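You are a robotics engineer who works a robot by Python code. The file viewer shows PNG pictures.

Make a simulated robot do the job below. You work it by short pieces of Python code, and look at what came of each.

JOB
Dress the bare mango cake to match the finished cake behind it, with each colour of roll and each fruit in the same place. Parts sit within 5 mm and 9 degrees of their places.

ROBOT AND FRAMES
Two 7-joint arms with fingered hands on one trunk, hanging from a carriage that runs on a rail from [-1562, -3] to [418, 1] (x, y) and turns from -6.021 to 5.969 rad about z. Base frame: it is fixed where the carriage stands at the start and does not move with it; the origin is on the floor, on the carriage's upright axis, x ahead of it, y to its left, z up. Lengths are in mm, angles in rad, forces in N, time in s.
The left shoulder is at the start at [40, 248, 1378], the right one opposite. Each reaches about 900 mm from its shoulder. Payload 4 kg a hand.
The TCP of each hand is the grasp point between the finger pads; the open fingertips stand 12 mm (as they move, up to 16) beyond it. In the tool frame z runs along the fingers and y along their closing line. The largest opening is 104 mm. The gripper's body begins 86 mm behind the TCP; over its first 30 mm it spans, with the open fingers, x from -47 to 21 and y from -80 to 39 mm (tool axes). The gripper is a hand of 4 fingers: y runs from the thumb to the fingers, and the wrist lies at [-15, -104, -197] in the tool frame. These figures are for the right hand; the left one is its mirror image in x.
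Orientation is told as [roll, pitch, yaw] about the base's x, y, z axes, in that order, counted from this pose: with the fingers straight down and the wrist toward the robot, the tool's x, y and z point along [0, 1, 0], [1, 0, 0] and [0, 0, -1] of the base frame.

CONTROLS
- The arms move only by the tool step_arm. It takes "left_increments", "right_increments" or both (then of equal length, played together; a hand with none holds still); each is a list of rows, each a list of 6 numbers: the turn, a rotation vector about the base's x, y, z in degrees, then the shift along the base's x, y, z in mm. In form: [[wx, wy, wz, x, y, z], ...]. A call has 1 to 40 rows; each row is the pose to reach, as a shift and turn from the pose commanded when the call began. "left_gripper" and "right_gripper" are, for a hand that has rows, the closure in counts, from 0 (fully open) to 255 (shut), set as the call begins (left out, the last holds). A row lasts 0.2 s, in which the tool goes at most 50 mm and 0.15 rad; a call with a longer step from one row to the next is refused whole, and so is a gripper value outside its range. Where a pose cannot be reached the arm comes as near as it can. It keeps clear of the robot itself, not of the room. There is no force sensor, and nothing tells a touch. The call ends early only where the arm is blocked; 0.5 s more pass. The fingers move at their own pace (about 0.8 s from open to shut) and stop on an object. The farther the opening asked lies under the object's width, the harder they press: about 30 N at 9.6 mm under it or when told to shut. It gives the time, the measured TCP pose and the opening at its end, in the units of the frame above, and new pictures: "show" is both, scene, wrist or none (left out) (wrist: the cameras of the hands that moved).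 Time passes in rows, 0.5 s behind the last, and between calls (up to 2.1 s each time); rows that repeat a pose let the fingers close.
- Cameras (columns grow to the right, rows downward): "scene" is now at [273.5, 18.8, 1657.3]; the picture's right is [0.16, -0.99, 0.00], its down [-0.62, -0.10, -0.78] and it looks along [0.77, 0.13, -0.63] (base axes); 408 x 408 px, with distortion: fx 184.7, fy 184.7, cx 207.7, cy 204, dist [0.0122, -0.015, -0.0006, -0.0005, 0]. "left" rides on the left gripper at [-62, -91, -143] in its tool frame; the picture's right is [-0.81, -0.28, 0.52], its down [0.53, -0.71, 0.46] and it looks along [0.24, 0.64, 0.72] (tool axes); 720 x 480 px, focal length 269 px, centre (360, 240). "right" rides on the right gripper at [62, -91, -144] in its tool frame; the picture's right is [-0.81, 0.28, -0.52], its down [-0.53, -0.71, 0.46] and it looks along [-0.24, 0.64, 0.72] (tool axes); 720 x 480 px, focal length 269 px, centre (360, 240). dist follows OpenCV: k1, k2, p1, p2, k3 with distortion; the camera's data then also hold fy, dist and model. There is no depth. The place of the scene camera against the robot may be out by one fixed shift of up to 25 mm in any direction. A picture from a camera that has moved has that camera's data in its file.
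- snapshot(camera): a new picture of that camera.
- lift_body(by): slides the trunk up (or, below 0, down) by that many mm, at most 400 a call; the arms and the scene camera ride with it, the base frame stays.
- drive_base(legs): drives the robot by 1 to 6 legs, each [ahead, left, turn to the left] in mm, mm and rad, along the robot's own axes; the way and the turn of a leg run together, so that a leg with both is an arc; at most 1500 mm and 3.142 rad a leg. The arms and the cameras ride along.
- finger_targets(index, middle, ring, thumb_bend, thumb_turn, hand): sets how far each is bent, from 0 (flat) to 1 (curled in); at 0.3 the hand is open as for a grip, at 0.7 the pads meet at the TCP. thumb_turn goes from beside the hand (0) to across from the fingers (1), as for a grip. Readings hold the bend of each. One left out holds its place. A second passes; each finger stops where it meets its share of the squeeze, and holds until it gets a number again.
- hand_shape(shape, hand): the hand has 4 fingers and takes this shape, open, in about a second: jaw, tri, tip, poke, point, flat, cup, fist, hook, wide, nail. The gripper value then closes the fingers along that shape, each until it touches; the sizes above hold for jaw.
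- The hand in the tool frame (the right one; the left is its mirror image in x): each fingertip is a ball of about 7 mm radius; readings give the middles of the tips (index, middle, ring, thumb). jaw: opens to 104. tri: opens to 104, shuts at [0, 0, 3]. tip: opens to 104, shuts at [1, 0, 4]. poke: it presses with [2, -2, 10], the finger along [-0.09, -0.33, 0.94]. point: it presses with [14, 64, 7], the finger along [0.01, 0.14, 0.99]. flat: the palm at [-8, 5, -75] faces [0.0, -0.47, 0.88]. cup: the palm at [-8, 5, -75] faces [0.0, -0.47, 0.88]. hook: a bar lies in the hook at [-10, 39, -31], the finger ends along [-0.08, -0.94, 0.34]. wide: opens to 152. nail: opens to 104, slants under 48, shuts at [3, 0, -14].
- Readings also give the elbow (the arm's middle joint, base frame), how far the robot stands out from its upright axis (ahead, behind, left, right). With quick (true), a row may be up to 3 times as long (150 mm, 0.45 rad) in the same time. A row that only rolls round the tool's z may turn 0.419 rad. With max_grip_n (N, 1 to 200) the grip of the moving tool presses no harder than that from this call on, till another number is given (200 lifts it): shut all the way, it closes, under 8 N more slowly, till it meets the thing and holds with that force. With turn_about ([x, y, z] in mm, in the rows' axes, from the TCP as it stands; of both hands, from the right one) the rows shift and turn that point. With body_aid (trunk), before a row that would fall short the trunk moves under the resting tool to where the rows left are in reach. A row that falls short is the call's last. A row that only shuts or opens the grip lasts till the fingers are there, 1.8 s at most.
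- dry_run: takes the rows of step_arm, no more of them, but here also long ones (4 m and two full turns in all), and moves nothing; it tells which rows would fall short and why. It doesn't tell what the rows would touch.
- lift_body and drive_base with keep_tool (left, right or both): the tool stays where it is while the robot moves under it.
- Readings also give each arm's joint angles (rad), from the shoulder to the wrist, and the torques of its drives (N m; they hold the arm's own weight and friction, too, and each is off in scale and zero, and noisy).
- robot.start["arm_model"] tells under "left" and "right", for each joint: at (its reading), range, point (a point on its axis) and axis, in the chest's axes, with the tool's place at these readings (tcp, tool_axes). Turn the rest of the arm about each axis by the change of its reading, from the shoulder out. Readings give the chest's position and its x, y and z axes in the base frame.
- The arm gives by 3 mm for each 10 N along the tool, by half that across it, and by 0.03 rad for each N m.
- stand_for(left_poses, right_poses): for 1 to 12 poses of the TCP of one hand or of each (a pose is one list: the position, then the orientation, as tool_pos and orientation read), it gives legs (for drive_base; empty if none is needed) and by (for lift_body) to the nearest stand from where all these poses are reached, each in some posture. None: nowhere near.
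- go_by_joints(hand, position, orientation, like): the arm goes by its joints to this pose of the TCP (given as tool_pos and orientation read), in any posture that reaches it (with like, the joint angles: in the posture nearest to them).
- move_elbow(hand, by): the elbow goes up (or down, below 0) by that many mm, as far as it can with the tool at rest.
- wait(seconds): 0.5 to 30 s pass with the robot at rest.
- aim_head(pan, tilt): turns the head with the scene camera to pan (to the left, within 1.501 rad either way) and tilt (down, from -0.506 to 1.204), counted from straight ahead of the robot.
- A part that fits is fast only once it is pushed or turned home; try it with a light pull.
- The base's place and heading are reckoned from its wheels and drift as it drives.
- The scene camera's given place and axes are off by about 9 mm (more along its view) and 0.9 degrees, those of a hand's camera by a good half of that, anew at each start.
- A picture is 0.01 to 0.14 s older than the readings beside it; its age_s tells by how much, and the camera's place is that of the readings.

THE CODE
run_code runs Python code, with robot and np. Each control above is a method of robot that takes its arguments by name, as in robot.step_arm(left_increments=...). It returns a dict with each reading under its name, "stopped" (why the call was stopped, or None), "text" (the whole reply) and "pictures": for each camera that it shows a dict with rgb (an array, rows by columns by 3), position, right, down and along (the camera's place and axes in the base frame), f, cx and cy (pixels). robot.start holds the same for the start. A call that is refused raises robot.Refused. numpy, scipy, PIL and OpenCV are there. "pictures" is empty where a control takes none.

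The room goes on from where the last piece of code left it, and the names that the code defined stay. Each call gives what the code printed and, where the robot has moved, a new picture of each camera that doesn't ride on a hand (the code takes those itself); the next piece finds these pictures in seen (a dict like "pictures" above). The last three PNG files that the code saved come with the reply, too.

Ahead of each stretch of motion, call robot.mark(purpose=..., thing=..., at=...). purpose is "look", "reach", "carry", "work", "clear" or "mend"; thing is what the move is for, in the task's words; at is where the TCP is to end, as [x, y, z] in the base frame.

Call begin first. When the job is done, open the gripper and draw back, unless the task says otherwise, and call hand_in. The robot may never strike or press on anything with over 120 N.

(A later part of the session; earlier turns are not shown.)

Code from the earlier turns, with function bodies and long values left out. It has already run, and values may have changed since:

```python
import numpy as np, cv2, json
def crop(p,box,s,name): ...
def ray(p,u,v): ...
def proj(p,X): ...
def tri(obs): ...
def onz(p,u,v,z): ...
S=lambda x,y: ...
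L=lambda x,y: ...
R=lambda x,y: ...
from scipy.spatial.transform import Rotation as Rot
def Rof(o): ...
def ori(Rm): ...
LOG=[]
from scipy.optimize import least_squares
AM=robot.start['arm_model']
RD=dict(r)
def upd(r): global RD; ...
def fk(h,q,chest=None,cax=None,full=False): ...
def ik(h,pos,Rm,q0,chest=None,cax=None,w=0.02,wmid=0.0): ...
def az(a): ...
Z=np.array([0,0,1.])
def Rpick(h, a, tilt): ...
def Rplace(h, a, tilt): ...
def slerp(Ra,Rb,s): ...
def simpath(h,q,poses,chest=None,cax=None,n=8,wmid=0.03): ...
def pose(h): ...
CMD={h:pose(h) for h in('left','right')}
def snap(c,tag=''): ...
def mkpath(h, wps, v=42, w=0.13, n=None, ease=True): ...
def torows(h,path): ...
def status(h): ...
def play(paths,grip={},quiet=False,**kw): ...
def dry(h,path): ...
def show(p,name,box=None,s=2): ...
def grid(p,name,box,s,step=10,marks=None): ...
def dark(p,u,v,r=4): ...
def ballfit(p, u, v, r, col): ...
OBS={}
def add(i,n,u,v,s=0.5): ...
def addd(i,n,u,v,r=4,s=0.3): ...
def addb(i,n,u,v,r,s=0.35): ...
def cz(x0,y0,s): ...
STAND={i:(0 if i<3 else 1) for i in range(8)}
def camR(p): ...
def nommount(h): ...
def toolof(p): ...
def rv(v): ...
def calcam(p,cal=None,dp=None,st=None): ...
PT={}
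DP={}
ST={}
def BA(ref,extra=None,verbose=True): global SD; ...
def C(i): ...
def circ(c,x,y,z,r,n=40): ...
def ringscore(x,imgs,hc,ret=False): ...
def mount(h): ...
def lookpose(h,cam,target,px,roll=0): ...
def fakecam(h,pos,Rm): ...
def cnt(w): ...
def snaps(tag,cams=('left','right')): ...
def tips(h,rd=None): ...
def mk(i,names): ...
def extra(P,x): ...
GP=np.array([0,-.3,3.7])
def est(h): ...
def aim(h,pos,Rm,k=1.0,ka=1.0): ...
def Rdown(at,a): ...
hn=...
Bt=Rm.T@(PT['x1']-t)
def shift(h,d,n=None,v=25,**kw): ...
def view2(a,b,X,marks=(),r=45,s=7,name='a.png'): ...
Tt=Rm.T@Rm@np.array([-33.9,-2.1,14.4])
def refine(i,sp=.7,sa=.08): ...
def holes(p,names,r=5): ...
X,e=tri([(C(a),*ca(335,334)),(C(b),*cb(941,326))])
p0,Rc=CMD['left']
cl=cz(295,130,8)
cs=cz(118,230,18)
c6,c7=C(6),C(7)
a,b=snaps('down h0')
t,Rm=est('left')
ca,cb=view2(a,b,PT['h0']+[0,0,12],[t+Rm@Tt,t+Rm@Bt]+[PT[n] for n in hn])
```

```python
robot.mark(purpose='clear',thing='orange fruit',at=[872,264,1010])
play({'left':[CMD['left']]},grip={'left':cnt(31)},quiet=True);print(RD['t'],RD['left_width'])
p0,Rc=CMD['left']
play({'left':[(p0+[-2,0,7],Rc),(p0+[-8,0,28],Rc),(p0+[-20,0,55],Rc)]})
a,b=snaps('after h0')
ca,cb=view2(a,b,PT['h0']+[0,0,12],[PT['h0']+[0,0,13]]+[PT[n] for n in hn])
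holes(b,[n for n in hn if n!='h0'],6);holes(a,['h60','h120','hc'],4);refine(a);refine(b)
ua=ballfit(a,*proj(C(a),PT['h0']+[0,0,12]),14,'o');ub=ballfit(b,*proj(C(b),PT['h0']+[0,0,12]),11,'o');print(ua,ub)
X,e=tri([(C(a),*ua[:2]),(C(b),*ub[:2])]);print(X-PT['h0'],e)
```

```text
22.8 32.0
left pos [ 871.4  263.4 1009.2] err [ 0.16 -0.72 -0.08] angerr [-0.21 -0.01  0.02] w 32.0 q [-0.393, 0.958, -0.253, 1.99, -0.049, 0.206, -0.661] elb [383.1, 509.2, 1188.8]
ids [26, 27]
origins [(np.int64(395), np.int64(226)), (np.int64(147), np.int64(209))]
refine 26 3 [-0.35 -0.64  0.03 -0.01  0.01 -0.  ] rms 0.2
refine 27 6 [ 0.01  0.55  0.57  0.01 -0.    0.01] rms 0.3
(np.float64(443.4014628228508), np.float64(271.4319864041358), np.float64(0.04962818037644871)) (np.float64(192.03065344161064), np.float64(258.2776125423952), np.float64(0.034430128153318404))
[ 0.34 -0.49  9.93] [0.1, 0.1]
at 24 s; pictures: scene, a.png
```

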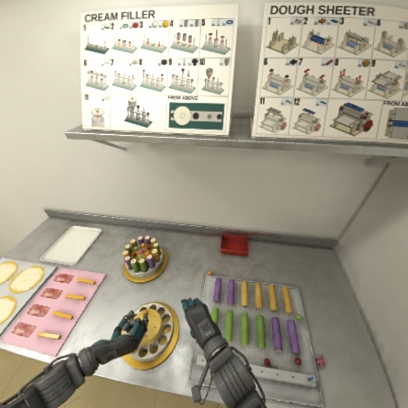

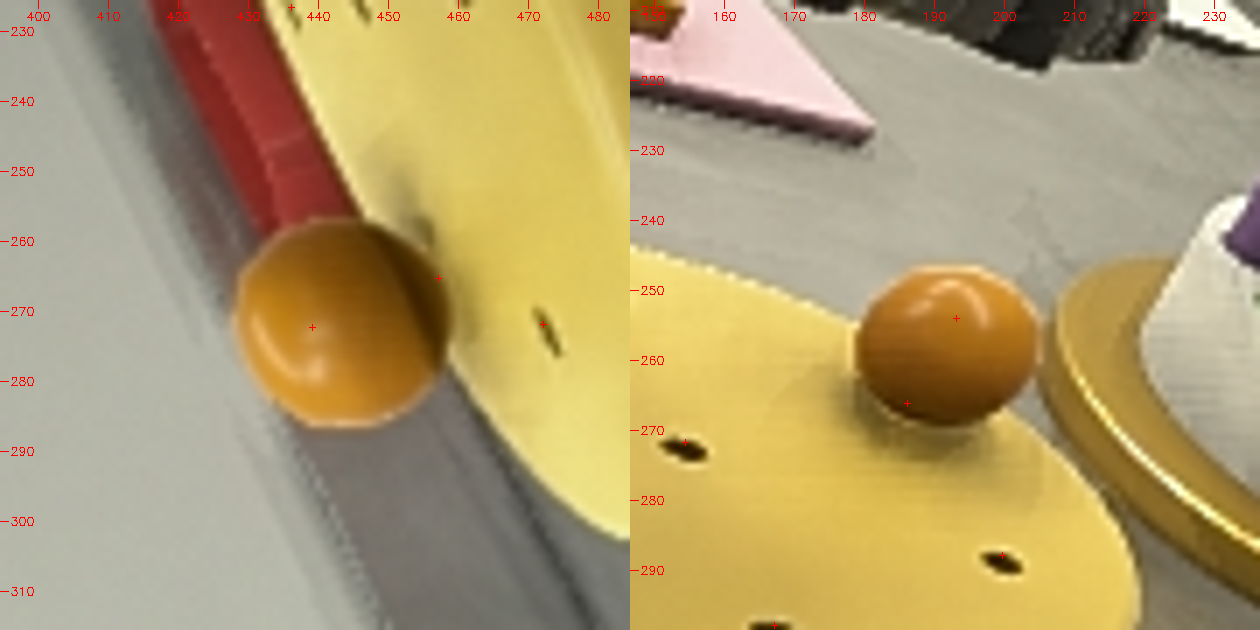

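```python
def ontool(i,j,uv,xp):
    t,Rm=C(j)['tool'];o,d=ray(C(i),*uv);o=Rm.T@(o-t);d=Rm.T@d;return o+d*(xp-o[0])/d[0]
c=cz(60,130,5)
for nmx,i,j,L_ in(('grip',15,14,[('iDIP',(672,545),-7),('iPIP',(720,425),-9),('tIP',(411,519),-10),('tMCP',(320,305),0),('iMCP',(715,215),-3),('mDIP',(535,425),2),('mPIP',(625,440),9),('nail',(440,672),0)]),('open34',13,12,[('iDIP',(732,503),-7),('iPIP',(765,385),-9),('tIP',(385,470),-10),('tMCP',(315,245),0),('iMCP',(740,180),-3),('mDIP',(562,395),2),('mPIP',(660,405),9),('nail',(395,633),0)])):
    for n,xy,xp in L_: print(nmx,n,ontool(i,j,c(*xy),xp))
for n in PT:
    if n[0] in 'grknft': print(n,PT[n],SD[n])
grid(LOG[5],'a.png',(110,400,330,480),6,10);grid(LOG[1],'b.png',(480,20,640,130),8,10);grid(LOG[2],'c.png',(270,170,400,290),9,10)
```

```text
grip iDIP [-7.   24.29 -9.37]
grip iPIP [ -9.    33.98 -34.25]
grip tIP [-10.   -28.42 -17.27]
grip tMCP [  0.   -34.93 -51.57]
grip iMCP [ -3.    38.13 -78.31]
grip mDIP [  2.     2.46 -32.96]
grip mPIP [  9.    27.43 -30.03]
grip nail [  0.   -16.92  11.38]
open34 iDIP [ -7.    34.13 -10.09]
open34 iPIP [ -9.    40.58 -35.45]
open34 tIP [-10.   -36.35 -17.96]
open34 tMCP [  0.   -39.37 -53.12]
open34 iMCP [ -3.    39.54 -78.52]
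open34 mDIP [  2.     3.45 -31.18]
open34 mPIP [  9.    31.   -29.95]
open34 nail [  0.   -28.41  10.56]
g1 [777.87   3.87 878.55] [0.65 0.66 0.98]
g1t [763.13 -28.43 878.6 ] [0.71 0.82 1.66]
g2 [ 994.11 -286.93  877.96] [0.92 1.01 1.24]
g2t [ 969.72 -310.86  877.33] [1.29 1.52 2.75]
k1 [811.66  47.96 896.25] [0.61 0.61 0.72]
k2 [811.8    1.92 896.25] [0.62 0.62 0.72]
k3 [811.72 -44.2  896.24] [0.64 0.64 0.72]
k4 [811.72 -90.15 896.25] [0.63 0.65 0.72]
k5 [ 811.65 -136.28  896.25] [0.68 0.69 0.72]
k6 [ 811.75 -181.89  896.25] [0.87 0.8  0.72]
k7 [ 811.71 -227.94  896.25] [0.92 0.85 0.72]
r1 [ 841.67 -157.52  877.76] [0.73 0.76 3.85]
r2 [ 857.94 -256.82  878.64] [0.8  0.86 1.15]
r2t [ 827.3  -243.95  888.34] [1.04 1.6  7.24]
tfl [1115.21   84.31  871.79] [0.86 0.71 0.87]
tfr [1113.75 -310.42  871.84] [1.29 1.44 0.91]
tnl [758.05  83.87 871.76] [0.81 0.86 0.91]
tnr [ 756.08 -311.12  871.8 ] [1.66 1.43 0.93]
f1 [1001.81   26.18  881.97] [0.92 0.81 1.25]
f2 [1001.94  -29.6   881.88] [1.01 0.69 1.37]
f3 [1002.46  -85.51  881.23] [1.01 0.68 1.37]
f4 [1002.06 -141.2   882.2 ] [1.25 0.9  1.77]
f5 [1002.18 -196.72  882.97] [1.32 1.   1.85]
f6 [1003.1  -253.6   881.05] [1.4  1.16 1.92]
n1 [877.24  26.43 881.67] [1.02 0.78 1.61]
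n2 [876.58 -29.43 882.3 ] [1.   0.82 1.59]
n3 [876.81 -85.7  881.4 ] [0.99 0.92 1.59]
n4 [ 876.31 -140.95  882.89] [0.99 1.04 1.58]
n5 [ 876.77 -196.99  881.3 ] [3.19 1.58 3.07]
n6 [ 874.5  -251.56  884.85] [3.29 1.99 3.15]
at 24 s; pictures: a.png, b.png, c.png
```

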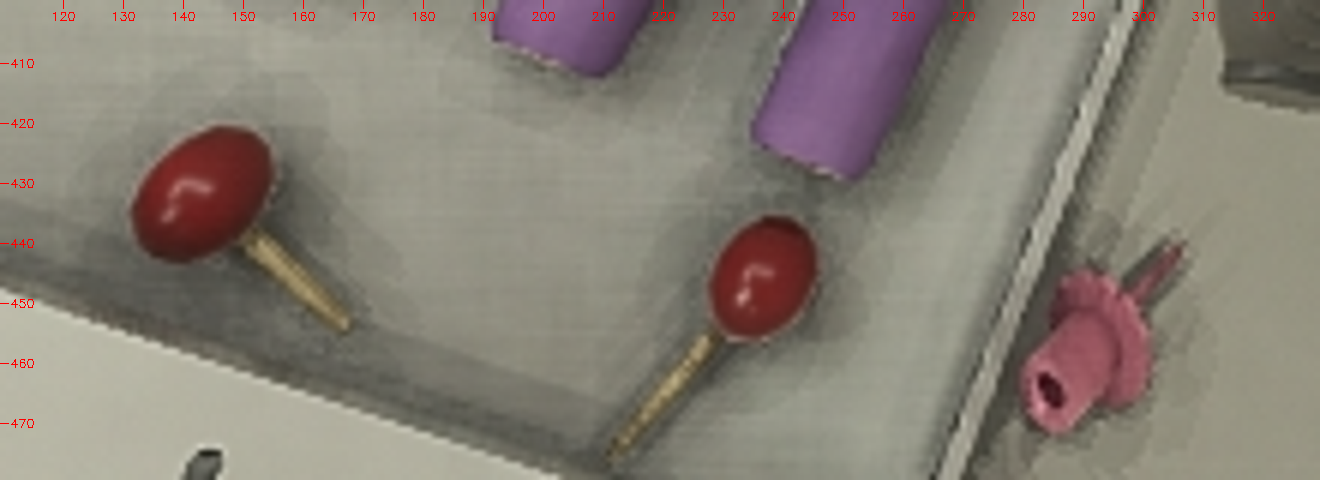

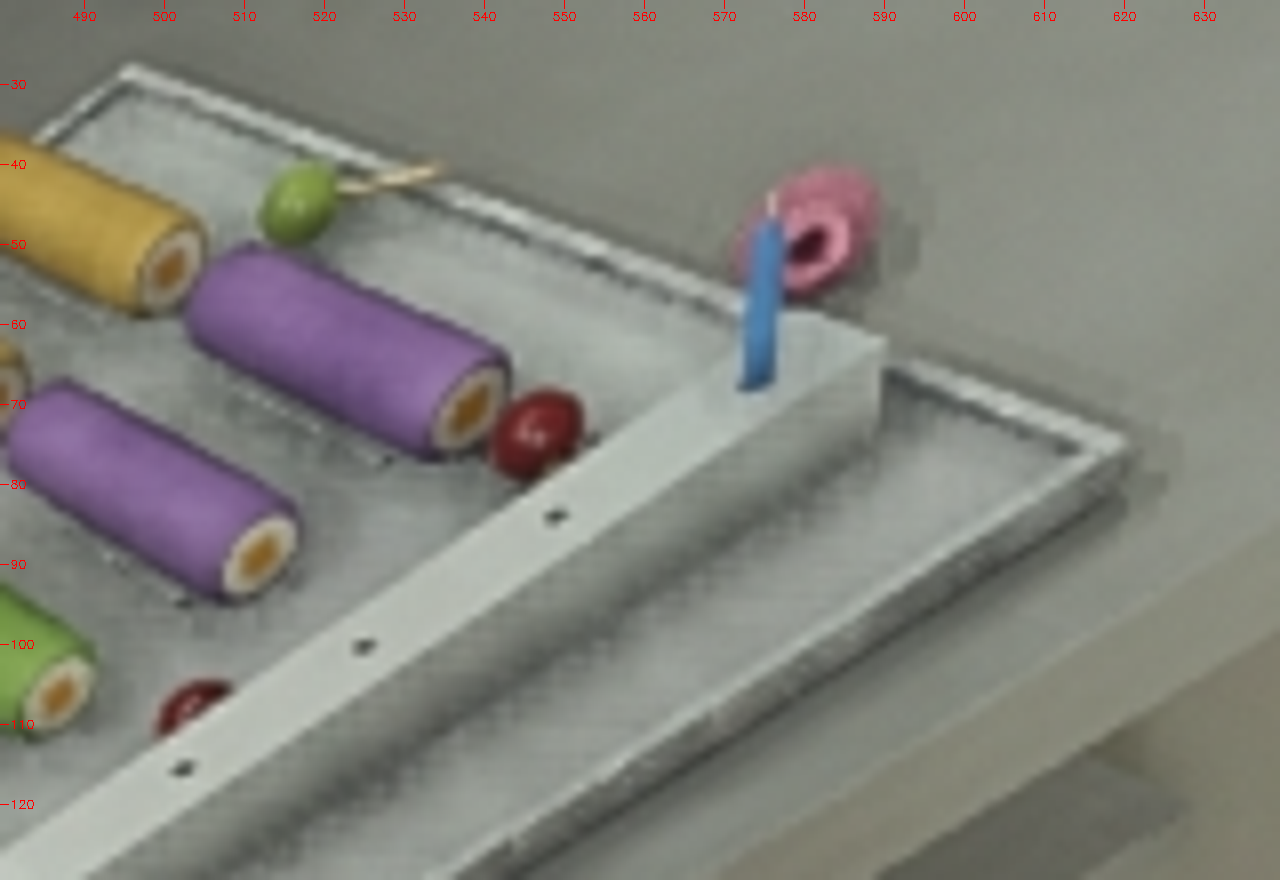

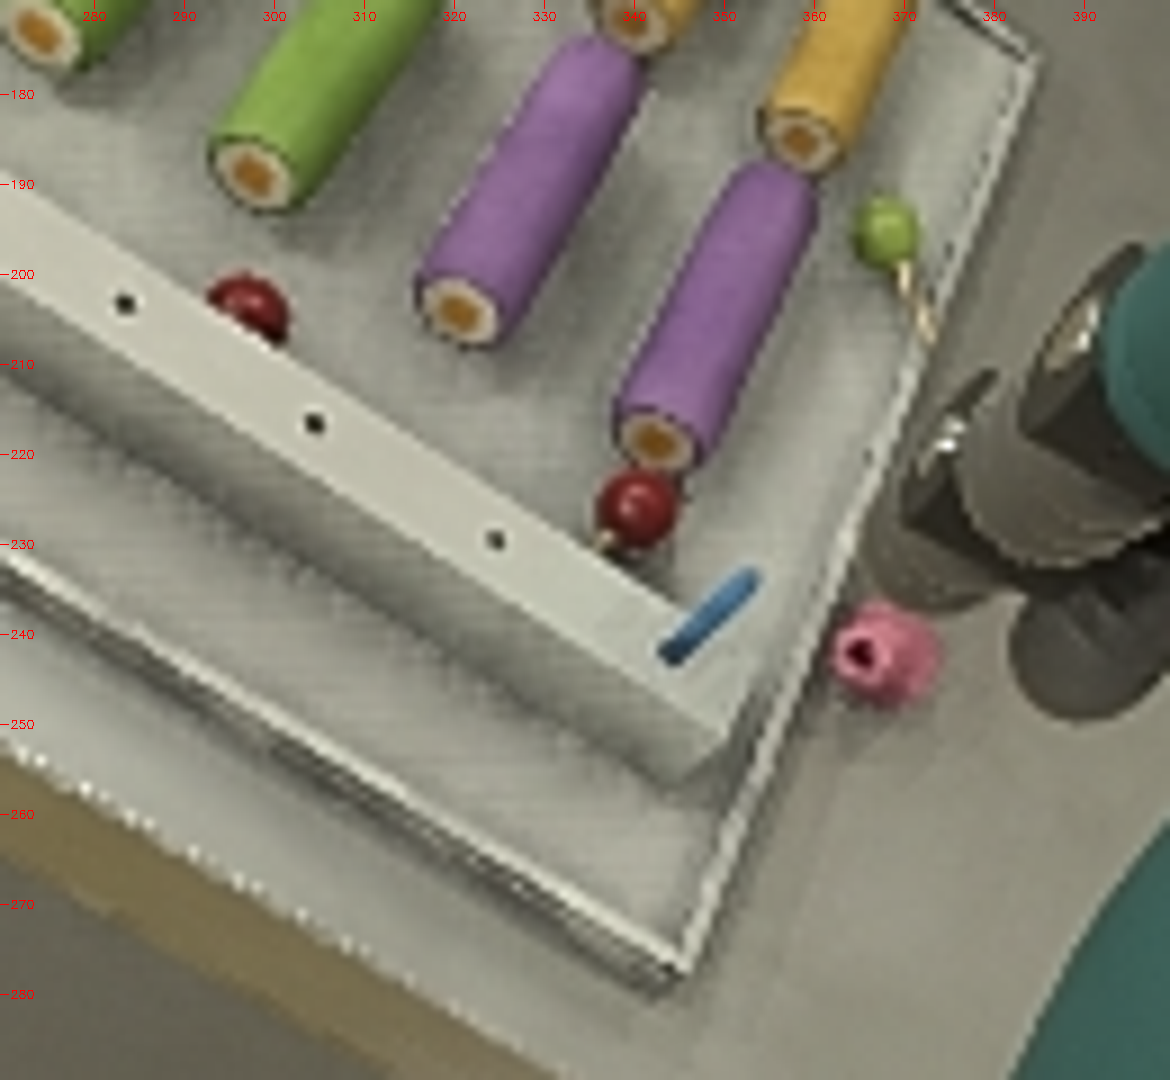

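```python
c4=cz(340,180,3.6)
for xy in[(706,621),(753,690),(1366,328),(1366,445)]: print('rack',onz(C(4),*c4(*xy),896.25))
c2=cz(270,170,9);c1=cz(480,20,8);c5=cz(110,400,6);cs7=cz(100,215,5)
print('rack end',onz(C(2),*c2(728,735),896.25),onz(C(1),*c1(886,341),896.25))
add(7,'r1t',*cs7(884,762),1.);add(2,'r1',*c2(248,312),.8)
add(1,'pm',*c1(804,243));add(2,'pm',*c2(860,654));add(5,'pm',*c5(1050,390))
add(1,'cb',*c1(757,383),.8);add(2,'cb',*c2(672,655),.8);add(1,'ct',*c1(771,222),.8);add(2,'ct',*c2(750,578),.8)
BA(1,extra,0)
for n in['pm','cb','ct','r1','r1t','r2','r2t']: print(n,PT[n],SD[n])
def atlen(c,uv,B,L):
    o,d=ray(c,*uv);b_=d@(o-B);D=b_*b_-((o-B)@(o-B)-L*L);return [o+d*(-b_+s*np.sqrt(max(D,0))) for s in(-1,1)]
print(atlen(C(5),c5(350,330),PT['r1'],36.3),atlen(C(5),c5(610,463),PT['r2'],36.3))
print('spike tip',onz(C(5),*c5(1185,242),862),'flange',onz(C(5),*c5(1103,337),873))
for k in range(1,7):
    far={1:(258,392),2:(452,478),3:(603,555),4:(748,625),5:(880,692),6:(1005,755)}[k];print(k,onz(C(5),*cz(0,140,3.6)(*far),890))
```

```text
rack [822.17  66.16 896.25]
rack [799.33  66.44 896.25]
rack [ 823.84 -133.6   896.25]
rack [ 798.02 -108.33  896.25]
rack end [ 800.5  -293.28  896.25] [ 798.91 -292.82  896.25]
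pm [ 857.72 -322.05  880.37] [0.85 1.05 1.42]
cb [ 812.34 -274.67  895.33] [3.47 2.56 3.73]
ct [ 810.18 -273.44  934.22] [3.31 2.45 3.25]
r1 [ 842.23 -157.65  879.46] [0.63 0.71 2.15]
r1t [ 831.82 -191.5   875.09] [1.04 0.99 9.52]
r2 [ 858.45 -256.91  878.68] [0.72 0.81 1.12]
r2t [ 827.83 -244.01  888.53] [0.98 1.58 7.25]
[array([ 832.27, -191.89,  886.23]), array([ 831.59, -192.33,  878.2 ])] [array([ 827.6 , -243.3 ,  892.12]), array([ 825.19, -247.75,  867.39])]
spike tip [ 890.13 -347.62  862.  ] flange [ 868.81 -332.09  873.  ]
1 [971.39  29.97 890.  ]
2 [974.02 -30.94 890.  ]
3 [973.24 -85.04 890.  ]
4 [ 973.65 -140.    890.  ]
5 [ 973.   -194.43  890.  ]
6 [ 972.49 -249.46  890.  ]
at 24 s; pictures: none, as the robot has not moved
```

```python
ZT,ZF=860.8,868.7
def handsph(h,w):
    s=(w-17)/17.;L=lambda a,b:a+(b-a)*s
    ch=[[(0,L(15,24),3.7,7),(1,L(24.3,34),-9.5,8.5),(3,L(34,40.6),-34.5,9.5),(5,38.5,-78,12)],
        [(0,L(-15.7,-25),3,7.8),(0,L(-28.4,-36.4),-17.5,11.5),(1,L(-35,-39.4),-52,13),(2,-35,-80,22),(0,-40,-110,24)],
        [(-11,35,-78,11),(-11,29,-30,10),(-10,3,-32,8.5)],[(-35,32,-78,12),(-30,24,-33,10),(-27,0,-38,8.5)],
        [(-12,10,-100,32),(-12,-30,-130,35),(-14,-65,-150,32)],[(0,-70,-150,15),(45,-95,-150,15)]]
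    S=[]
    for c in ch:
        c=np.array(c,float)
        for a_,b_ in zip(c[:-1],c[1:]):
            for u in np.linspace(0,1,4,endpoint=False): S.append(a_+(b_-a_)*u)
        S.append(c[-1])
    S+=[(0,L(-17.5,-27.5),8,3.5),(-15,-104,-197,60),(62,-97,-150,27)];S=np.array(S,float)
    if h=='left': S[:,0]*=-1
    return S
def sbox(P,lo,hi):
    q=np.maximum(np.array(lo)-P,P-np.array(hi));return np.linalg.norm(np.maximum(q,0),axis=-1)+np.minimum(q.max(-1),0)
def scyl(P,c,ax,r,hl):
    d=P-c;a_=d@ax;q=np.stack([np.linalg.norm(d-a_[...,None]*ax,axis=-1)-r,np.abs(a_)-hl],-1);return np.linalg.norm(np.maximum(q,0),axis=-1)+np.minimum(q.max(-1),0)
ROLLS={f'{r_}{k}':np.array([x_,26.3-55.8*(k-1),881.7]) for r_,x_ in(('n',876.6),('f',1002.)) for k in range(1,7)}
RL,RR=99.,12.7
LOOSE={n:PT[n].copy() for n in('g1','g2','r1','r2','o2')};LOOSE['r1'][2]=878.5
PLACED={'h0':1};UP={}
def rollhole(a): return np.r_[(PT['hc']+66.1*az(a))[:2],PT['hc'][2]-37.8]
def world(P,skip=(),floor=True):
    hc=PT['hc'];D={}
    if floor: D['table']=np.where(P[...,0]>700,P[...,2]-ZT,500);D['tray']=sbox(P,(756,-312,850),(1116,86,ZF))
    D['rim']=np.minimum.reduce([sbox(P,(755,-313,850),(759,86,871.8)),sbox(P,(1113,-313,850),(1117,86,871.8)),sbox(P,(755,-313,850),(1117,-309,871.8)),sbox(P,(755,82,850),(1117,86,871.8))])
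    D['rack']=sbox(P,(799,-293,850),(823.5,66,896.3));D['wall']=P[...,1]+535
    if 'candle' not in skip and CANDLE is not None: D['candle']=scyl(P,CANDLE,Z,3.5,25)
    for n,c in ROLLS.items():
        if n not in skip: D[n]=scyl(P,c+[RL/2,0,0],np.array([1.,0,0]),RR,RL/2)
    for n,c in LOOSE.items():
        if n not in skip: D[n]=np.linalg.norm(P-c,axis=-1)-9.7
    D['cake']=np.minimum.reduce([scyl(P,hc-[0,0,50],Z,51,50),scyl(P,hc-[0,0,88],Z,88,50),scyl(P,hc-[0,0,124],Z,108,50)])
    for n in PLACED:
        D['p'+n]=np.linalg.norm(P-PT[n]-[0,0,10],axis=-1)-9.7 if n!='hc' else np.minimum(scyl(P,hc+[0,0,10],Z,7.5,10),scyl(P,hc+[0,0,2],Z,13,2))
    for a_ in UP: D[f'up{a_}']=scyl(P,rollhole(a_)+[0,0,16],Z,RR+1,50)
    D['model']=np.minimum(scyl(P,np.array([1141.5,386.5,915]),Z,85,60),scyl(P,np.array([1141.5,386.5,970]),Z,6,50))
    return D
CANDLE=np.array([811.7,-274,915.])
def clear(h,pos,Rm,w,skip=(),floor=True,why=False):
    S=handsph(h,w);P=pos+S[:,:3]@Rm.T;D=world(P,skip,floor);m={k:(v-S[:,3]) for k,v in D.items()};k=min(m,key=lambda k:m[k].min())
    return (round(float(m[k].min()),1),k,S[m[k].argmin()].round().tolist()) if why else float(m[k].min())
def Rgrasp(h,a,tilt,roll): return Rpick(h,a,tilt)@Rot.from_euler('x',roll,degrees=True).as_matrix() if False else Rot.from_rotvec(az(a)*np.radians(roll)).as_matrix()@Rpick(h,a,tilt)
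def depth(h,at):
    S=handsph(h,19);S=S[S[:,2]>-90];return 36.3-((S[:,:3]-np.array([0,0,5.5]))@at+S[:,3]).max()
def stickgap(h,at):
    S=handsph(h,17);P=np.array([0,0,5.5])+np.linspace(10,36,14)[:,None]*at;return (np.linalg.norm(P[:,None]-S[None,:,:3],axis=-1)-S[:,3]).min()-1.6
def search(n,h,s,skip=(),w=28,top=5):
    s=np.array(s,float)/np.linalg.norm(s);a0=np.degrees(np.arctan2(s[1],s[0]));out=[]
    for da in range(-55,56,5):
        for tilt in range(0,46,5):
            for roll in(-15,-8,0,8,15):
                Rm=Rgrasp(h,a0+da,tilt,roll);at=Rm.T@s;d=depth(h,at)
                if d<6 or stickgap(h,at)<.5: continue
                dz=1.5+16*abs(np.sin(np.radians(roll)))*.8
                out.append((clear(h,LOOSE[n]+[0,0,dz]-Rm@GP,Rm,w,skip+(n,),False,True),round(d,1),round(a0+da),tilt,roll,round(dz,1),at.round(2).tolist()))
    out.sort(key=lambda o:-(min(o[0][0],3.5)-.5*(o[5]-1.5)+min(o[1],16)*.15))
    for o in out[:top]: print(n,h,o)
search('g1','left',PT['g1t']-PT['g1']);search('r1','left',(-10.4,-34.7,0));search('o2','right',PT['o2t']-PT['o2'])
search('g2','left',PT['g2t']-PT['g2']);search('r2','right',(-33,9.2,-9));search('r2','left',(-33,9.2,-9))
```

```text
g1 left ((3.9, 'rack', [-1.0, 28.0, -6.0, 8.0]), np.float64(14.5), -165, 20, 15, np.float64(4.8), [-0.54, 0.74, 0.4])
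g1 left ((4.7, 'rack', [-1.0, 28.0, -6.0, 8.0]), np.float64(13.6), -165, 15, 15, np.float64(4.8), [-0.57, 0.74, 0.36])
g1 left ((5.9, 'rack', [-1.0, 31.0, -10.0, 8.0]), np.float64(13.1), -170, 20, 15, np.float64(4.8), [-0.47, 0.79, 0.39])
g1 left ((3.6, 'rack', [-1.0, 28.0, -6.0, 8.0]), np.float64(13.1), -160, 10, 15, np.float64(4.8), [-0.66, 0.68, 0.3])
g1 left ((4.8, 'rack', [-1.0, 31.0, -10.0, 8.0]), np.float64(7.3), -170, 15, 8, np.float64(3.3), [-0.52, 0.81, 0.26])
r1 left ((3.4, 'n4', [28.0, 6.0, -37.0, 9.0]), np.float64(6.4), -162, 25, 0, np.float64(1.5), [-0.52, 0.82, 0.24])
r1 left ((4.5, 'rack', [-0.0, -22.0, 3.0, 8.0]), np.float64(11.0), -162, 25, 8, np.float64(3.3), [-0.47, 0.81, 0.35])
r1 left ((4.1, 'rack', [-0.0, -34.0, -18.0, 12.0]), np.float64(13.8), -162, 25, 15, np.float64(4.8), [-0.43, 0.79, 0.43])
r1 left ((2.3, 'n4', [28.0, 6.0, -37.0, 9.0]), np.float64(9.3), -157, 25, 0, np.float64(1.5), [-0.58, 0.77, 0.27])
r1 left ((2.9, 'rack', [-0.0, -34.0, -18.0, 12.0]), np.float64(9.2), -162, 20, 8, np.float64(3.3), [-0.5, 0.81, 0.3])
o2 right ((3.5, 'rim', [0.0, -22.0, 3.0, 8.0]), np.float64(17.1), 88, 10, 15, np.float64(4.8), [0.83, -0.48, 0.28])
o2 right ((3.5, 'rim', [0.0, -22.0, 3.0, 8.0]), np.float64(18.8), 88, 15, 15, np.float64(4.8), [0.8, -0.48, 0.35])
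o2 right ((3.5, 'rim', [0.0, -22.0, 3.0, 8.0]), np.float64(20.4), 88, 20, 15, np.float64(4.8), [0.77, -0.48, 0.42])
o2 right ((3.5, 'rim', [0.0, -22.0, 3.0, 8.0]), np.float64(21.6), 88, 25, 15, np.float64(4.8), [0.73, -0.48, 0.49])
o2 right ((3.5, 'rim', [0.0, -22.0, 3.0, 8.0]), np.float64(21.8), 88, 30, 15, np.float64(4.8), [0.68, -0.48, 0.55])
g2 left ((5.1, 'n6', [-0.0, -28.0, -7.0, 10.0]), np.float64(18.0), -110, 10, -8, np.float64(3.3), [-0.88, -0.42, 0.24])
g2 left ((5.1, 'f6', [30.0, 24.0, -33.0, 10.0]), np.float64(15.8), -105, 10, -8, np.float64(3.3), [-0.84, -0.49, 0.24])
g2 left ((3.9, 'n6', [-0.0, -31.0, -12.0, 11.0]), np.float64(9.7), -105, 10, 0, np.float64(1.5), [-0.85, -0.5, 0.17])
g2 left ((2.6, 'n6', [-0.0, -31.0, -12.0, 11.0]), np.float64(15.7), -105, 15, 0, np.float64(1.5), [-0.83, -0.5, 0.24])
g2 left ((3.4, 'n6', [-0.0, -28.0, -7.0, 10.0]), np.float64(20.2), -115, 10, -8, np.float64(3.3), [-0.91, -0.34, 0.23])
r2 right ((4.0, 'n6', [0.0, 23.0, 0.0, 7.0]), np.float64(27.7), 159, 0, 0, np.float64(1.5), [0.96, -0.08, 0.25])
r2 right ((3.8, 'n6', [0.0, 23.0, 0.0, 7.0]), np.float64(27.9), 159, 5, 0, np.float64(1.5), [0.94, -0.08, 0.34])
r2 right ((3.5, 'n6', [0.0, 23.0, 0.0, 7.0]), np.float64(28.1), 159, 10, 0, np.float64(1.5), [0.9, -0.08, 0.42])
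r2 right ((6.0, 'n6', [0.0, 21.0, 4.0, 7.0]), np.float64(29.1), 164, 0, 0, np.float64(1.5), [0.97, -0.0, 0.25])
r2 right ((5.8, 'n6', [0.0, 23.0, 0.0, 7.0]), np.float64(29.3), 164, 5, 0, np.float64(1.5), [0.94, -0.0, 0.34])
r2 left ((4.9, 'n6', [-0.0, -25.0, -2.0, 9.0]), np.float64(29.1), 164, 0, 0, np.float64(1.5), [-0.97, 0.0, 0.25])
r2 left ((4.4, 'n6', [-0.0, -25.0, -2.0, 9.0]), np.float64(29.3), 164, 5, 0, np.float64(1.5), [-0.94, 0.0, 0.34])
r2 left ((3.9, 'n6', [-0.0, -25.0, -2.0, 9.0]), np.float64(29.5), 164, 10, 0, np.float64(1.5), [-0.91, 0.0, 0.42])
r2 left ((6.9, 'n6', [-0.0, -25.0, -2.0, 9.0]), np.float64(27.7), 169, 0, 0, np.float64(1.5), [-0.96, -0.08, 0.25])
r2 left ((6.4, 'n6', [-0.0, -25.0, -2.0, 9.0]), np.float64(27.9), 169, 5, 0, np.float64(1.5), [-0.94, -0.08, 0.34])
at 24 s; pictures: none, as the robot has not moved
```

```python
def chk(h,path,w=28,skip=(),every=1):
    q=np.array(RD[h+'_joint angles']);out=[]
    for k,(p,Rm) in enumerate(path):
        q,e,ea,pts=ik(h,p,Rm,q,wmid=.02);out.append((clear(h,p,Rm,w,skip,True,True),e+ea,q,pts))
    k=int(np.argmin([o[0][0] for o in out]))
    print(h,'rows',len(path),'min clear',out[k][0],'at',k,'ikerr %.1f'%max(o[1] for o in out),'end q',out[-1][2],'elb',out[-1][3][3].round(),'min elb y',min(o[3][3][1] for o in out).round())
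    print('   ',dry(h,path[:40]).split('\n')[0] if len(path)<=40 else dry(h,path[1::2]).split('\n')[0])
    return out
def handgap(pl,pr,wl=28,wr=28):
    n=max(len(pl),len(pr));m=[]
    for k in range(n):
        (p1,R1),(p2,R2)=pl[min(k,len(pl)-1)],pr[min(k,len(pr)-1)];S1,S2=handsph('left',wl),handsph('right',wr)
        m.append((np.linalg.norm((p1+S1[:,:3]@R1.T)[:,None]-(p2+S2[:,:3]@R2.T)[None],axis=-1)-S1[:,3:]-S2[:,3]).min())
    return int(min(m)),int(np.argmin(m))
Rg1=Rgrasp('left',-163,17,12);tg1=LOOSE['g1']+[0,0,3.8]-Rg1@GP
s=(PT['g1t']-PT['g1'])/36;print(clear('left',tg1,Rg1,28,('g1',),True,True),clear('left',tg1,Rg1,28,('g1',),False,True),depth('left',Rg1.T@s),stickgap('left',Rg1.T@s))
Rr2=Rgrasp('right',166,10,0);tr2=LOOSE['r2']+[0,0,1.5]-Rr2@GP;print(clear('right',tr2,Rr2,28,('r2',),False,True))
Rl,Rr=CMD['left'][1],CMD['right'][1]
pr=mkpath('right',[([900,-60,1060],slerp(Rr,Rr2,.3)),([865,-240,990],slerp(Rr,Rr2,.9)),(tr2+[3,-1,45],Rr2)]);chk('right',pr);
pl=mkpath('left',[([860,230,1050],slerp(Rl,Rg1,.45)),([790,50,990],slerp(Rl,Rg1,.9)),(tg1+[0,3,45],Rg1)],n=len(pr)+2);chk('left',pl);print(handgap(pl,pr))
```

```text
(1.2, 'tray', [-0.0, -24.0, 8.0, 4.0]) (2.6, 'rack', [-1.0, 31.0, -10.0, 8.0]) 13.384848079473937 2.391088697352776
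(6.1, 'n6', [0.0, 23.0, 0.0, 7.0])
right rows 13 min clear (27.9, 'n6', [0.0, 21.0, 4.0, 7.0]) at 12 ikerr 0.0 end q [ 0.62  0.94 -0.95  1.5   1.74 -1.1  -1.06] elb [ 568. -494. 1216.] min elb y -515.0
    every row is in reach
left rows 15 min clear (30.3, 'rack', [-0.0, -22.0, 3.0, 8.0]) at 14 ikerr 0.2 end q [ 0.62  0.69 -1.2   1.74  1.55 -0.74 -0.6 ] elb [ 595.  434. 1166.] min elb y 434.0
    every row is in reach
(122, 0)
at 24 s; pictures: scene
```

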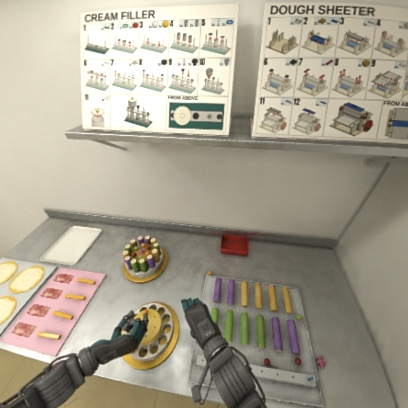

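```python
def jac7(h,q):
    m=AM[h];T=np.eye(4);ps=[];ax=[]
    for i in range(7):
        p=np.array(m['point'][i]);a=np.array(m['axis'][i]);a=a/np.linalg.norm(a)
        ps.append(T[:3,:3]@p+T[:3,3]);ax.append(T[:3,:3]@a)
        Rm=cv2.Rodrigues(a*(q[i]-m['at'][i]))[0];Ti=np.eye(4);Ti[:3,:3]=Rm;Ti[:3,3]=p-Rm@p;T=T@Ti
    tp=T[:3,:3]@np.array(m['tcp'])+T[:3,3];Rm=T[:3,:3]@np.array(m['tool_axes']).T
    J=np.array([np.r_[np.cross(a,tp-p)/1000,a] for a,p in zip(ax,ps)]).T
    return tp,Rm,J,ps
def track(h,q,path,W=np.ones(7),kn=0.,qn=None,chest=None,cax=None,sub=3):
    c=np.array(RD['chest position'] if chest is None else chest);A=np.array(RD['chest axes']).T if cax is None else cax
    rg=np.array(AM[h]['range']);q=np.array(q,float);out=[];qn=rg.mean(1) if qn is None else qn
    for p,Rm in path:
        for it in range(sub):
            tp,Rq,J,ps=jac7(h,q);e=np.r_[(A.T@(p-c)-tp)/1000,cv2.Rodrigues(A.T@Rm@Rq.T)[0].ravel()]
            Wi=1/np.array(W,float)
            for _ in range(2):
                Jp=(J*Wi).T@np.linalg.inv((J*Wi)@J.T+1e-6*np.eye(6));dq=Jp@e+(np.eye(7)-Jp@J)@(kn*(qn-q)*(Wi>1e-5))
                bad=(q+dq<rg[:,0])|(q+dq>rg[:,1])
                if not bad.any(): break
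                Wi=np.where(bad,1e-6,Wi)
            q=np.clip(q+np.clip(dq,-.3,.3),rg[:,0],rg[:,1])
        tp,Rq,J,ps=jac7(h,q);out.append((q.copy(),np.linalg.norm(A.T@(p-c)-tp)+np.degrees(np.linalg.norm(cv2.Rodrigues(A.T@Rm@Rq.T)[0])),[c+A@x for x in ps]))
    return out
def lin(a,b,n=15): return [(a[0]+(b[0]-a[0])*s,slerp(a[1],b[1],s)) for s in np.linspace(0,1,n+1)[1:]]
def rdp(h,i): rd=LOG[i]['rd'];return np.array(rd[h+'_tool_pos']),Rof(rd[h+'_orientation'])
for h,i,j in[('left',4,6),('left',6,10),('left',10,14),('left',16,18),('left',18,24),('right',5,11),('right',17,19)]:
    q0=LOG[i]['rd'][h+'_joint angles'];print(h,'actual',np.array(LOG[j]['rd'][h+'_joint angles']),LOG[j]['rd'][h+'_elbow'])
    for kw in(dict(),dict(kn=.01),dict(kn=.01,qn=np.array(AM[h]['at'])),dict(W=[4,4,2,2,1,1,1])):
        o=track(h,q0,lin(rdp(h,i),rdp(h,j)),**kw)[-1];print('      ',o[0],o[2][3].round())
print('corner',onz(C(10),625,124,ZT),onz(C(5),430,357,0),onz(C(7),1000/3,742/3,ZT),onz(C(7),1130/3,1060/3,ZT))
```

```text
left actual [ 0.07  0.49  0.17  2.14  0.5  -1.56  0.13] [475.6, 402.8, 1096.4]
       [ 0.08  0.43  0.19  2.14  0.47 -1.59  0.08] [ 483.  390. 1089.]
       [ 0.05  0.55  0.14  2.14  0.54 -1.54  0.18] [ 475.  423. 1106.]
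       [ 0.08  0.42  0.19  2.14  0.46 -1.6   0.07] [ 483.  387. 1087.]
       [ 0.09  0.37  0.21  2.14  0.43 -1.62  0.03] [ 487.  373. 1082.]
left actual [ 0.52  0.22 -0.27  1.18  0.78 -0.91  0.22] [615.9, 310.8, 1117.8]
       [ 0.49  0.06 -0.04  1.19  0.63 -1.01  0.09] [ 611.  268. 1107.]
       [ 0.5   0.14 -0.16  1.19  0.7  -0.97  0.16] [ 611.  290. 1110.]
       [ 0.49  0.05 -0.02  1.19  0.61 -1.02  0.08] [ 611.  264. 1107.]
       [ 0.51  0.19 -0.22  1.19  0.75 -0.94  0.2 ] [ 613.  303. 1113.]
left actual [ 0.58  0.14 -0.38  0.86  0.9  -0.66  0.07] [629.7, 281.3, 1119.4]
       [ 0.56  0.1  -0.29  0.87  0.85 -0.69  0.04] [ 627.  274. 1120.]
       [ 0.56  0.1  -0.3   0.87  0.85 -0.69  0.04] [ 627.  274. 1120.]
       [ 0.55  0.05 -0.18  0.87  0.77 -0.73 -0.02] [ 625.  261. 1117.]
       [ 0.57  0.12 -0.33  0.87  0.87 -0.68  0.05] [ 628.  278. 1121.]
left actual [-0.28  0.94 -0.34  1.9  -0.06  0.23 -0.65] [400.5, 502.9, 1175.0]
       [-0.28  0.94 -0.34  1.9  -0.04  0.23 -0.67] [ 403.  505. 1178.]
       [-0.29  0.92 -0.32  1.9  -0.14  0.23 -0.58] [ 400.  502. 1174.]
       [-0.28  0.93 -0.33  1.9  -0.09  0.23 -0.63] [ 401.  504. 1176.]
       [-0.24  0.99 -0.42  1.9   0.24  0.23 -0.91] [ 413.  515. 1190.]
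left actual [-0.24  0.86 -0.39  1.78 -0.09  0.3  -0.68] [405.3, 489.0, 1156.5]
       [-0.24  0.86 -0.39  1.78 -0.09  0.3  -0.69] [ 406.  488. 1158.]
       [-0.25  0.84 -0.37  1.78 -0.16  0.3  -0.63] [ 402.  485. 1154.]
       [-0.26  0.83 -0.35  1.78 -0.23  0.31 -0.57] [ 400.  481. 1151.]
       [-0.24  0.86 -0.4   1.78 -0.08  0.3  -0.69] [ 406.  489. 1158.]
right actual [ 0.33  0.31 -0.58  1.53  0.17 -0.41  0.26] [554.9, -331.2, 1089.9]
       [ 0.32  0.32 -0.58  1.54  0.16 -0.42  0.26] [ 555. -332. 1089.]
       [ 0.33  0.33 -0.6   1.54  0.15 -0.41  0.3 ] [ 557. -336. 1091.]
       [ 0.32  0.32 -0.58  1.54  0.16 -0.42  0.26] [ 555. -332. 1089.]
       [ 0.35  0.36 -0.64  1.54  0.11 -0.41  0.37] [ 561. -343. 1096.]
right actual [ 0.12  0.15 -0.73  1.75  0.02 -0.32  0.2 ] [493.5, -274.5, 1057.0]
       [ 0.13  0.15 -0.74  1.75  0.02 -0.32  0.21] [ 493. -276. 1060.]
       [ 0.13  0.15 -0.74  1.75  0.02 -0.32  0.21] [ 493. -276. 1060.]
       [ 0.13  0.15 -0.74  1.75  0.02 -0.32  0.21] [ 493. -276. 1060.]
       [ 0.15  0.18 -0.77  1.75 -0.06 -0.32  0.32] [ 501. -284. 1062.]
corner [1371.44 -556.15  860.8 ] [ 1534.66 -1285.55     0.  ] [1373.55 -547.5   860.8 ] [ 917.73 -537.57  860.8 ]
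at 24 s; pictures: none, as the robot has not moved
```

```python
def chk(h,path,w=28,skip=(),q=None,chest=None,cax=None,dr=True):
    o=track(h,RD[h+'_joint angles'] if q is None else q,path,chest=chest,cax=cax)
    cl_=[clear(h,p,Rm,w,skip,True,True) for p,Rm in path];k=int(np.argmin([c[0] for c in cl_]))
    fa=min(min(v.min() for kk,v in world(np.linspace(x[2][3],x[2][5],6)).items())-55 for x in o)
    print(h,'rows',len(path),'min clear',cl_[k],'at',k,'forearm',round(fa),'ikerr %.1f'%max(x[1] for x in o),'end q',o[-1][0],'elb',o[-1][2][3].round(),'min elb y',min(x[2][3][1] for x in o).round())
    if dr: print('   ',dry(h,path if len(path)<=40 else path[1::2]).split('\n')[0])
    return o
chk('right',pr,dr=False);chk('left',pl,dr=False)
def stand(th,dx=0,dz=0): return dict(chest=np.array(RD['chest position'])+[dx,0,dz],cax=rv([0,0,np.degrees(th)]))
Rg2=Rgrasp('left',-112,10,-6);tg2=LOOSE['g2']+[0,0,3]-Rg2@GP
Rr2l=Rgrasp('left',170,8,0);tr2l=LOOSE['r2']+[0,0,1.5]-Rr2l@GP
for th,dx,dz in[(0,0,0),(-.3,20,0),(-.45,20,0),(-.45,20,-80)]:
    st=stand(th,dx,dz);print(th,dx,dz)
    for tgt in[(tg2,Rg2),(tr2l,Rr2l)]:
        chk('left',lin(CMD['left'],(tgt[0]+[0,0,120],tgt[1]),20)+lin((tgt[0]+[0,0,120],tgt[1]),tgt,4),skip=('g2','r2'),dr=False,**st)
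```

```text
right rows 13 min clear (27.9, 'n6', [0.0, 21.0, 4.0, 7.0]) at 12 forearm -45 ikerr 0.0 end q [ 0.92  1.01 -1.38  1.5   1.96 -0.94 -1.11] elb [ 591. -506. 1262.] min elb y -525.0
left rows 15 min clear (30.3, 'rack', [-0.0, -22.0, 3.0, 8.0]) at 14 forearm 103 ikerr 0.9 end q [ 1.11  0.72 -1.81  1.74  1.97 -0.4  -0.72] elb [ 664.  440. 1254.] min elb y 440.0
0 0 0
left rows 24 min clear (3.2, 'tray', [-0.0, 21.0, 4.0, 7.0]) at 23 forearm 135 ikerr 244.6 end q [ 1.41 -0.4  -1.83  0.37  1.38 -0.67  0.98] elb [ 712.   96. 1324.] min elb y 95.0
left rows 24 min clear (3.7, 'tray', [-0.0, -24.0, 8.0, 4.0]) at 23 forearm 94 ikerr 178.9 end q [ 0.91 -0.39 -1.38  0.32  1.72 -1.29 -0.89] elb [ 662.   98. 1206.] min elb y 98.0
-0.3 20 0
left rows 24 min clear (3.2, 'tray', [-0.0, 21.0, 4.0, 7.0]) at 23 forearm 130 ikerr 244.5 end q [ 0.7  -0.4  -0.17  0.62  2.86  0.84 -2.69] elb [ 687.   38. 1170.] min elb y 38.0
left rows 24 min clear (3.7, 'tray', [-0.0, -24.0, 8.0, 4.0]) at 23 forearm 71 ikerr 327.5 end q [ 1.16  0.66 -2.27  1.99  2.86  0.86 -2.22] elb [ 805.  327. 1252.] min elb y 230.0
-0.45 20 0
left rows 24 min clear (3.2, 'tray', [-0.0, 21.0, 4.0, 7.0]) at 23 forearm 56 ikerr 196.7 end q [ 0.71 -0.03 -0.75  0.89  0.2  -0.96  0.8 ] elb [ 747.   82. 1147.] min elb y 82.0
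left rows 24 min clear (3.7, 'tray', [-0.0, -24.0, 8.0, 4.0]) at 23 forearm 57 ikerr 264.5 end q [ 0.64  0.18 -0.9   1.16  1.11 -1.06 -0.72] elb [ 757.  147. 1130.] min elb y 147.0
-0.45 20 -80
left rows 24 min clear (3.2, 'tray', [-0.0, 21.0, 4.0, 7.0]) at 23 forearm 12 ikerr 607.6 end q [ 0.24  1.02 -0.98  2.23  2.86  0.87 -2.43] elb [ 724.  418. 1116.] min elb y 418.0
left rows 24 min clear (3.7, 'tray', [-0.0, -24.0, 8.0, 4.0]) at 23 forearm 39 ikerr 348.6 end q [ 1.56  0.27 -2.19  1.36  2.36 -0.43 -0.72] elb [ 869.  126. 1276.] min elb y 126.0
at 24 s; pictures: none, as the robot has not moved
```

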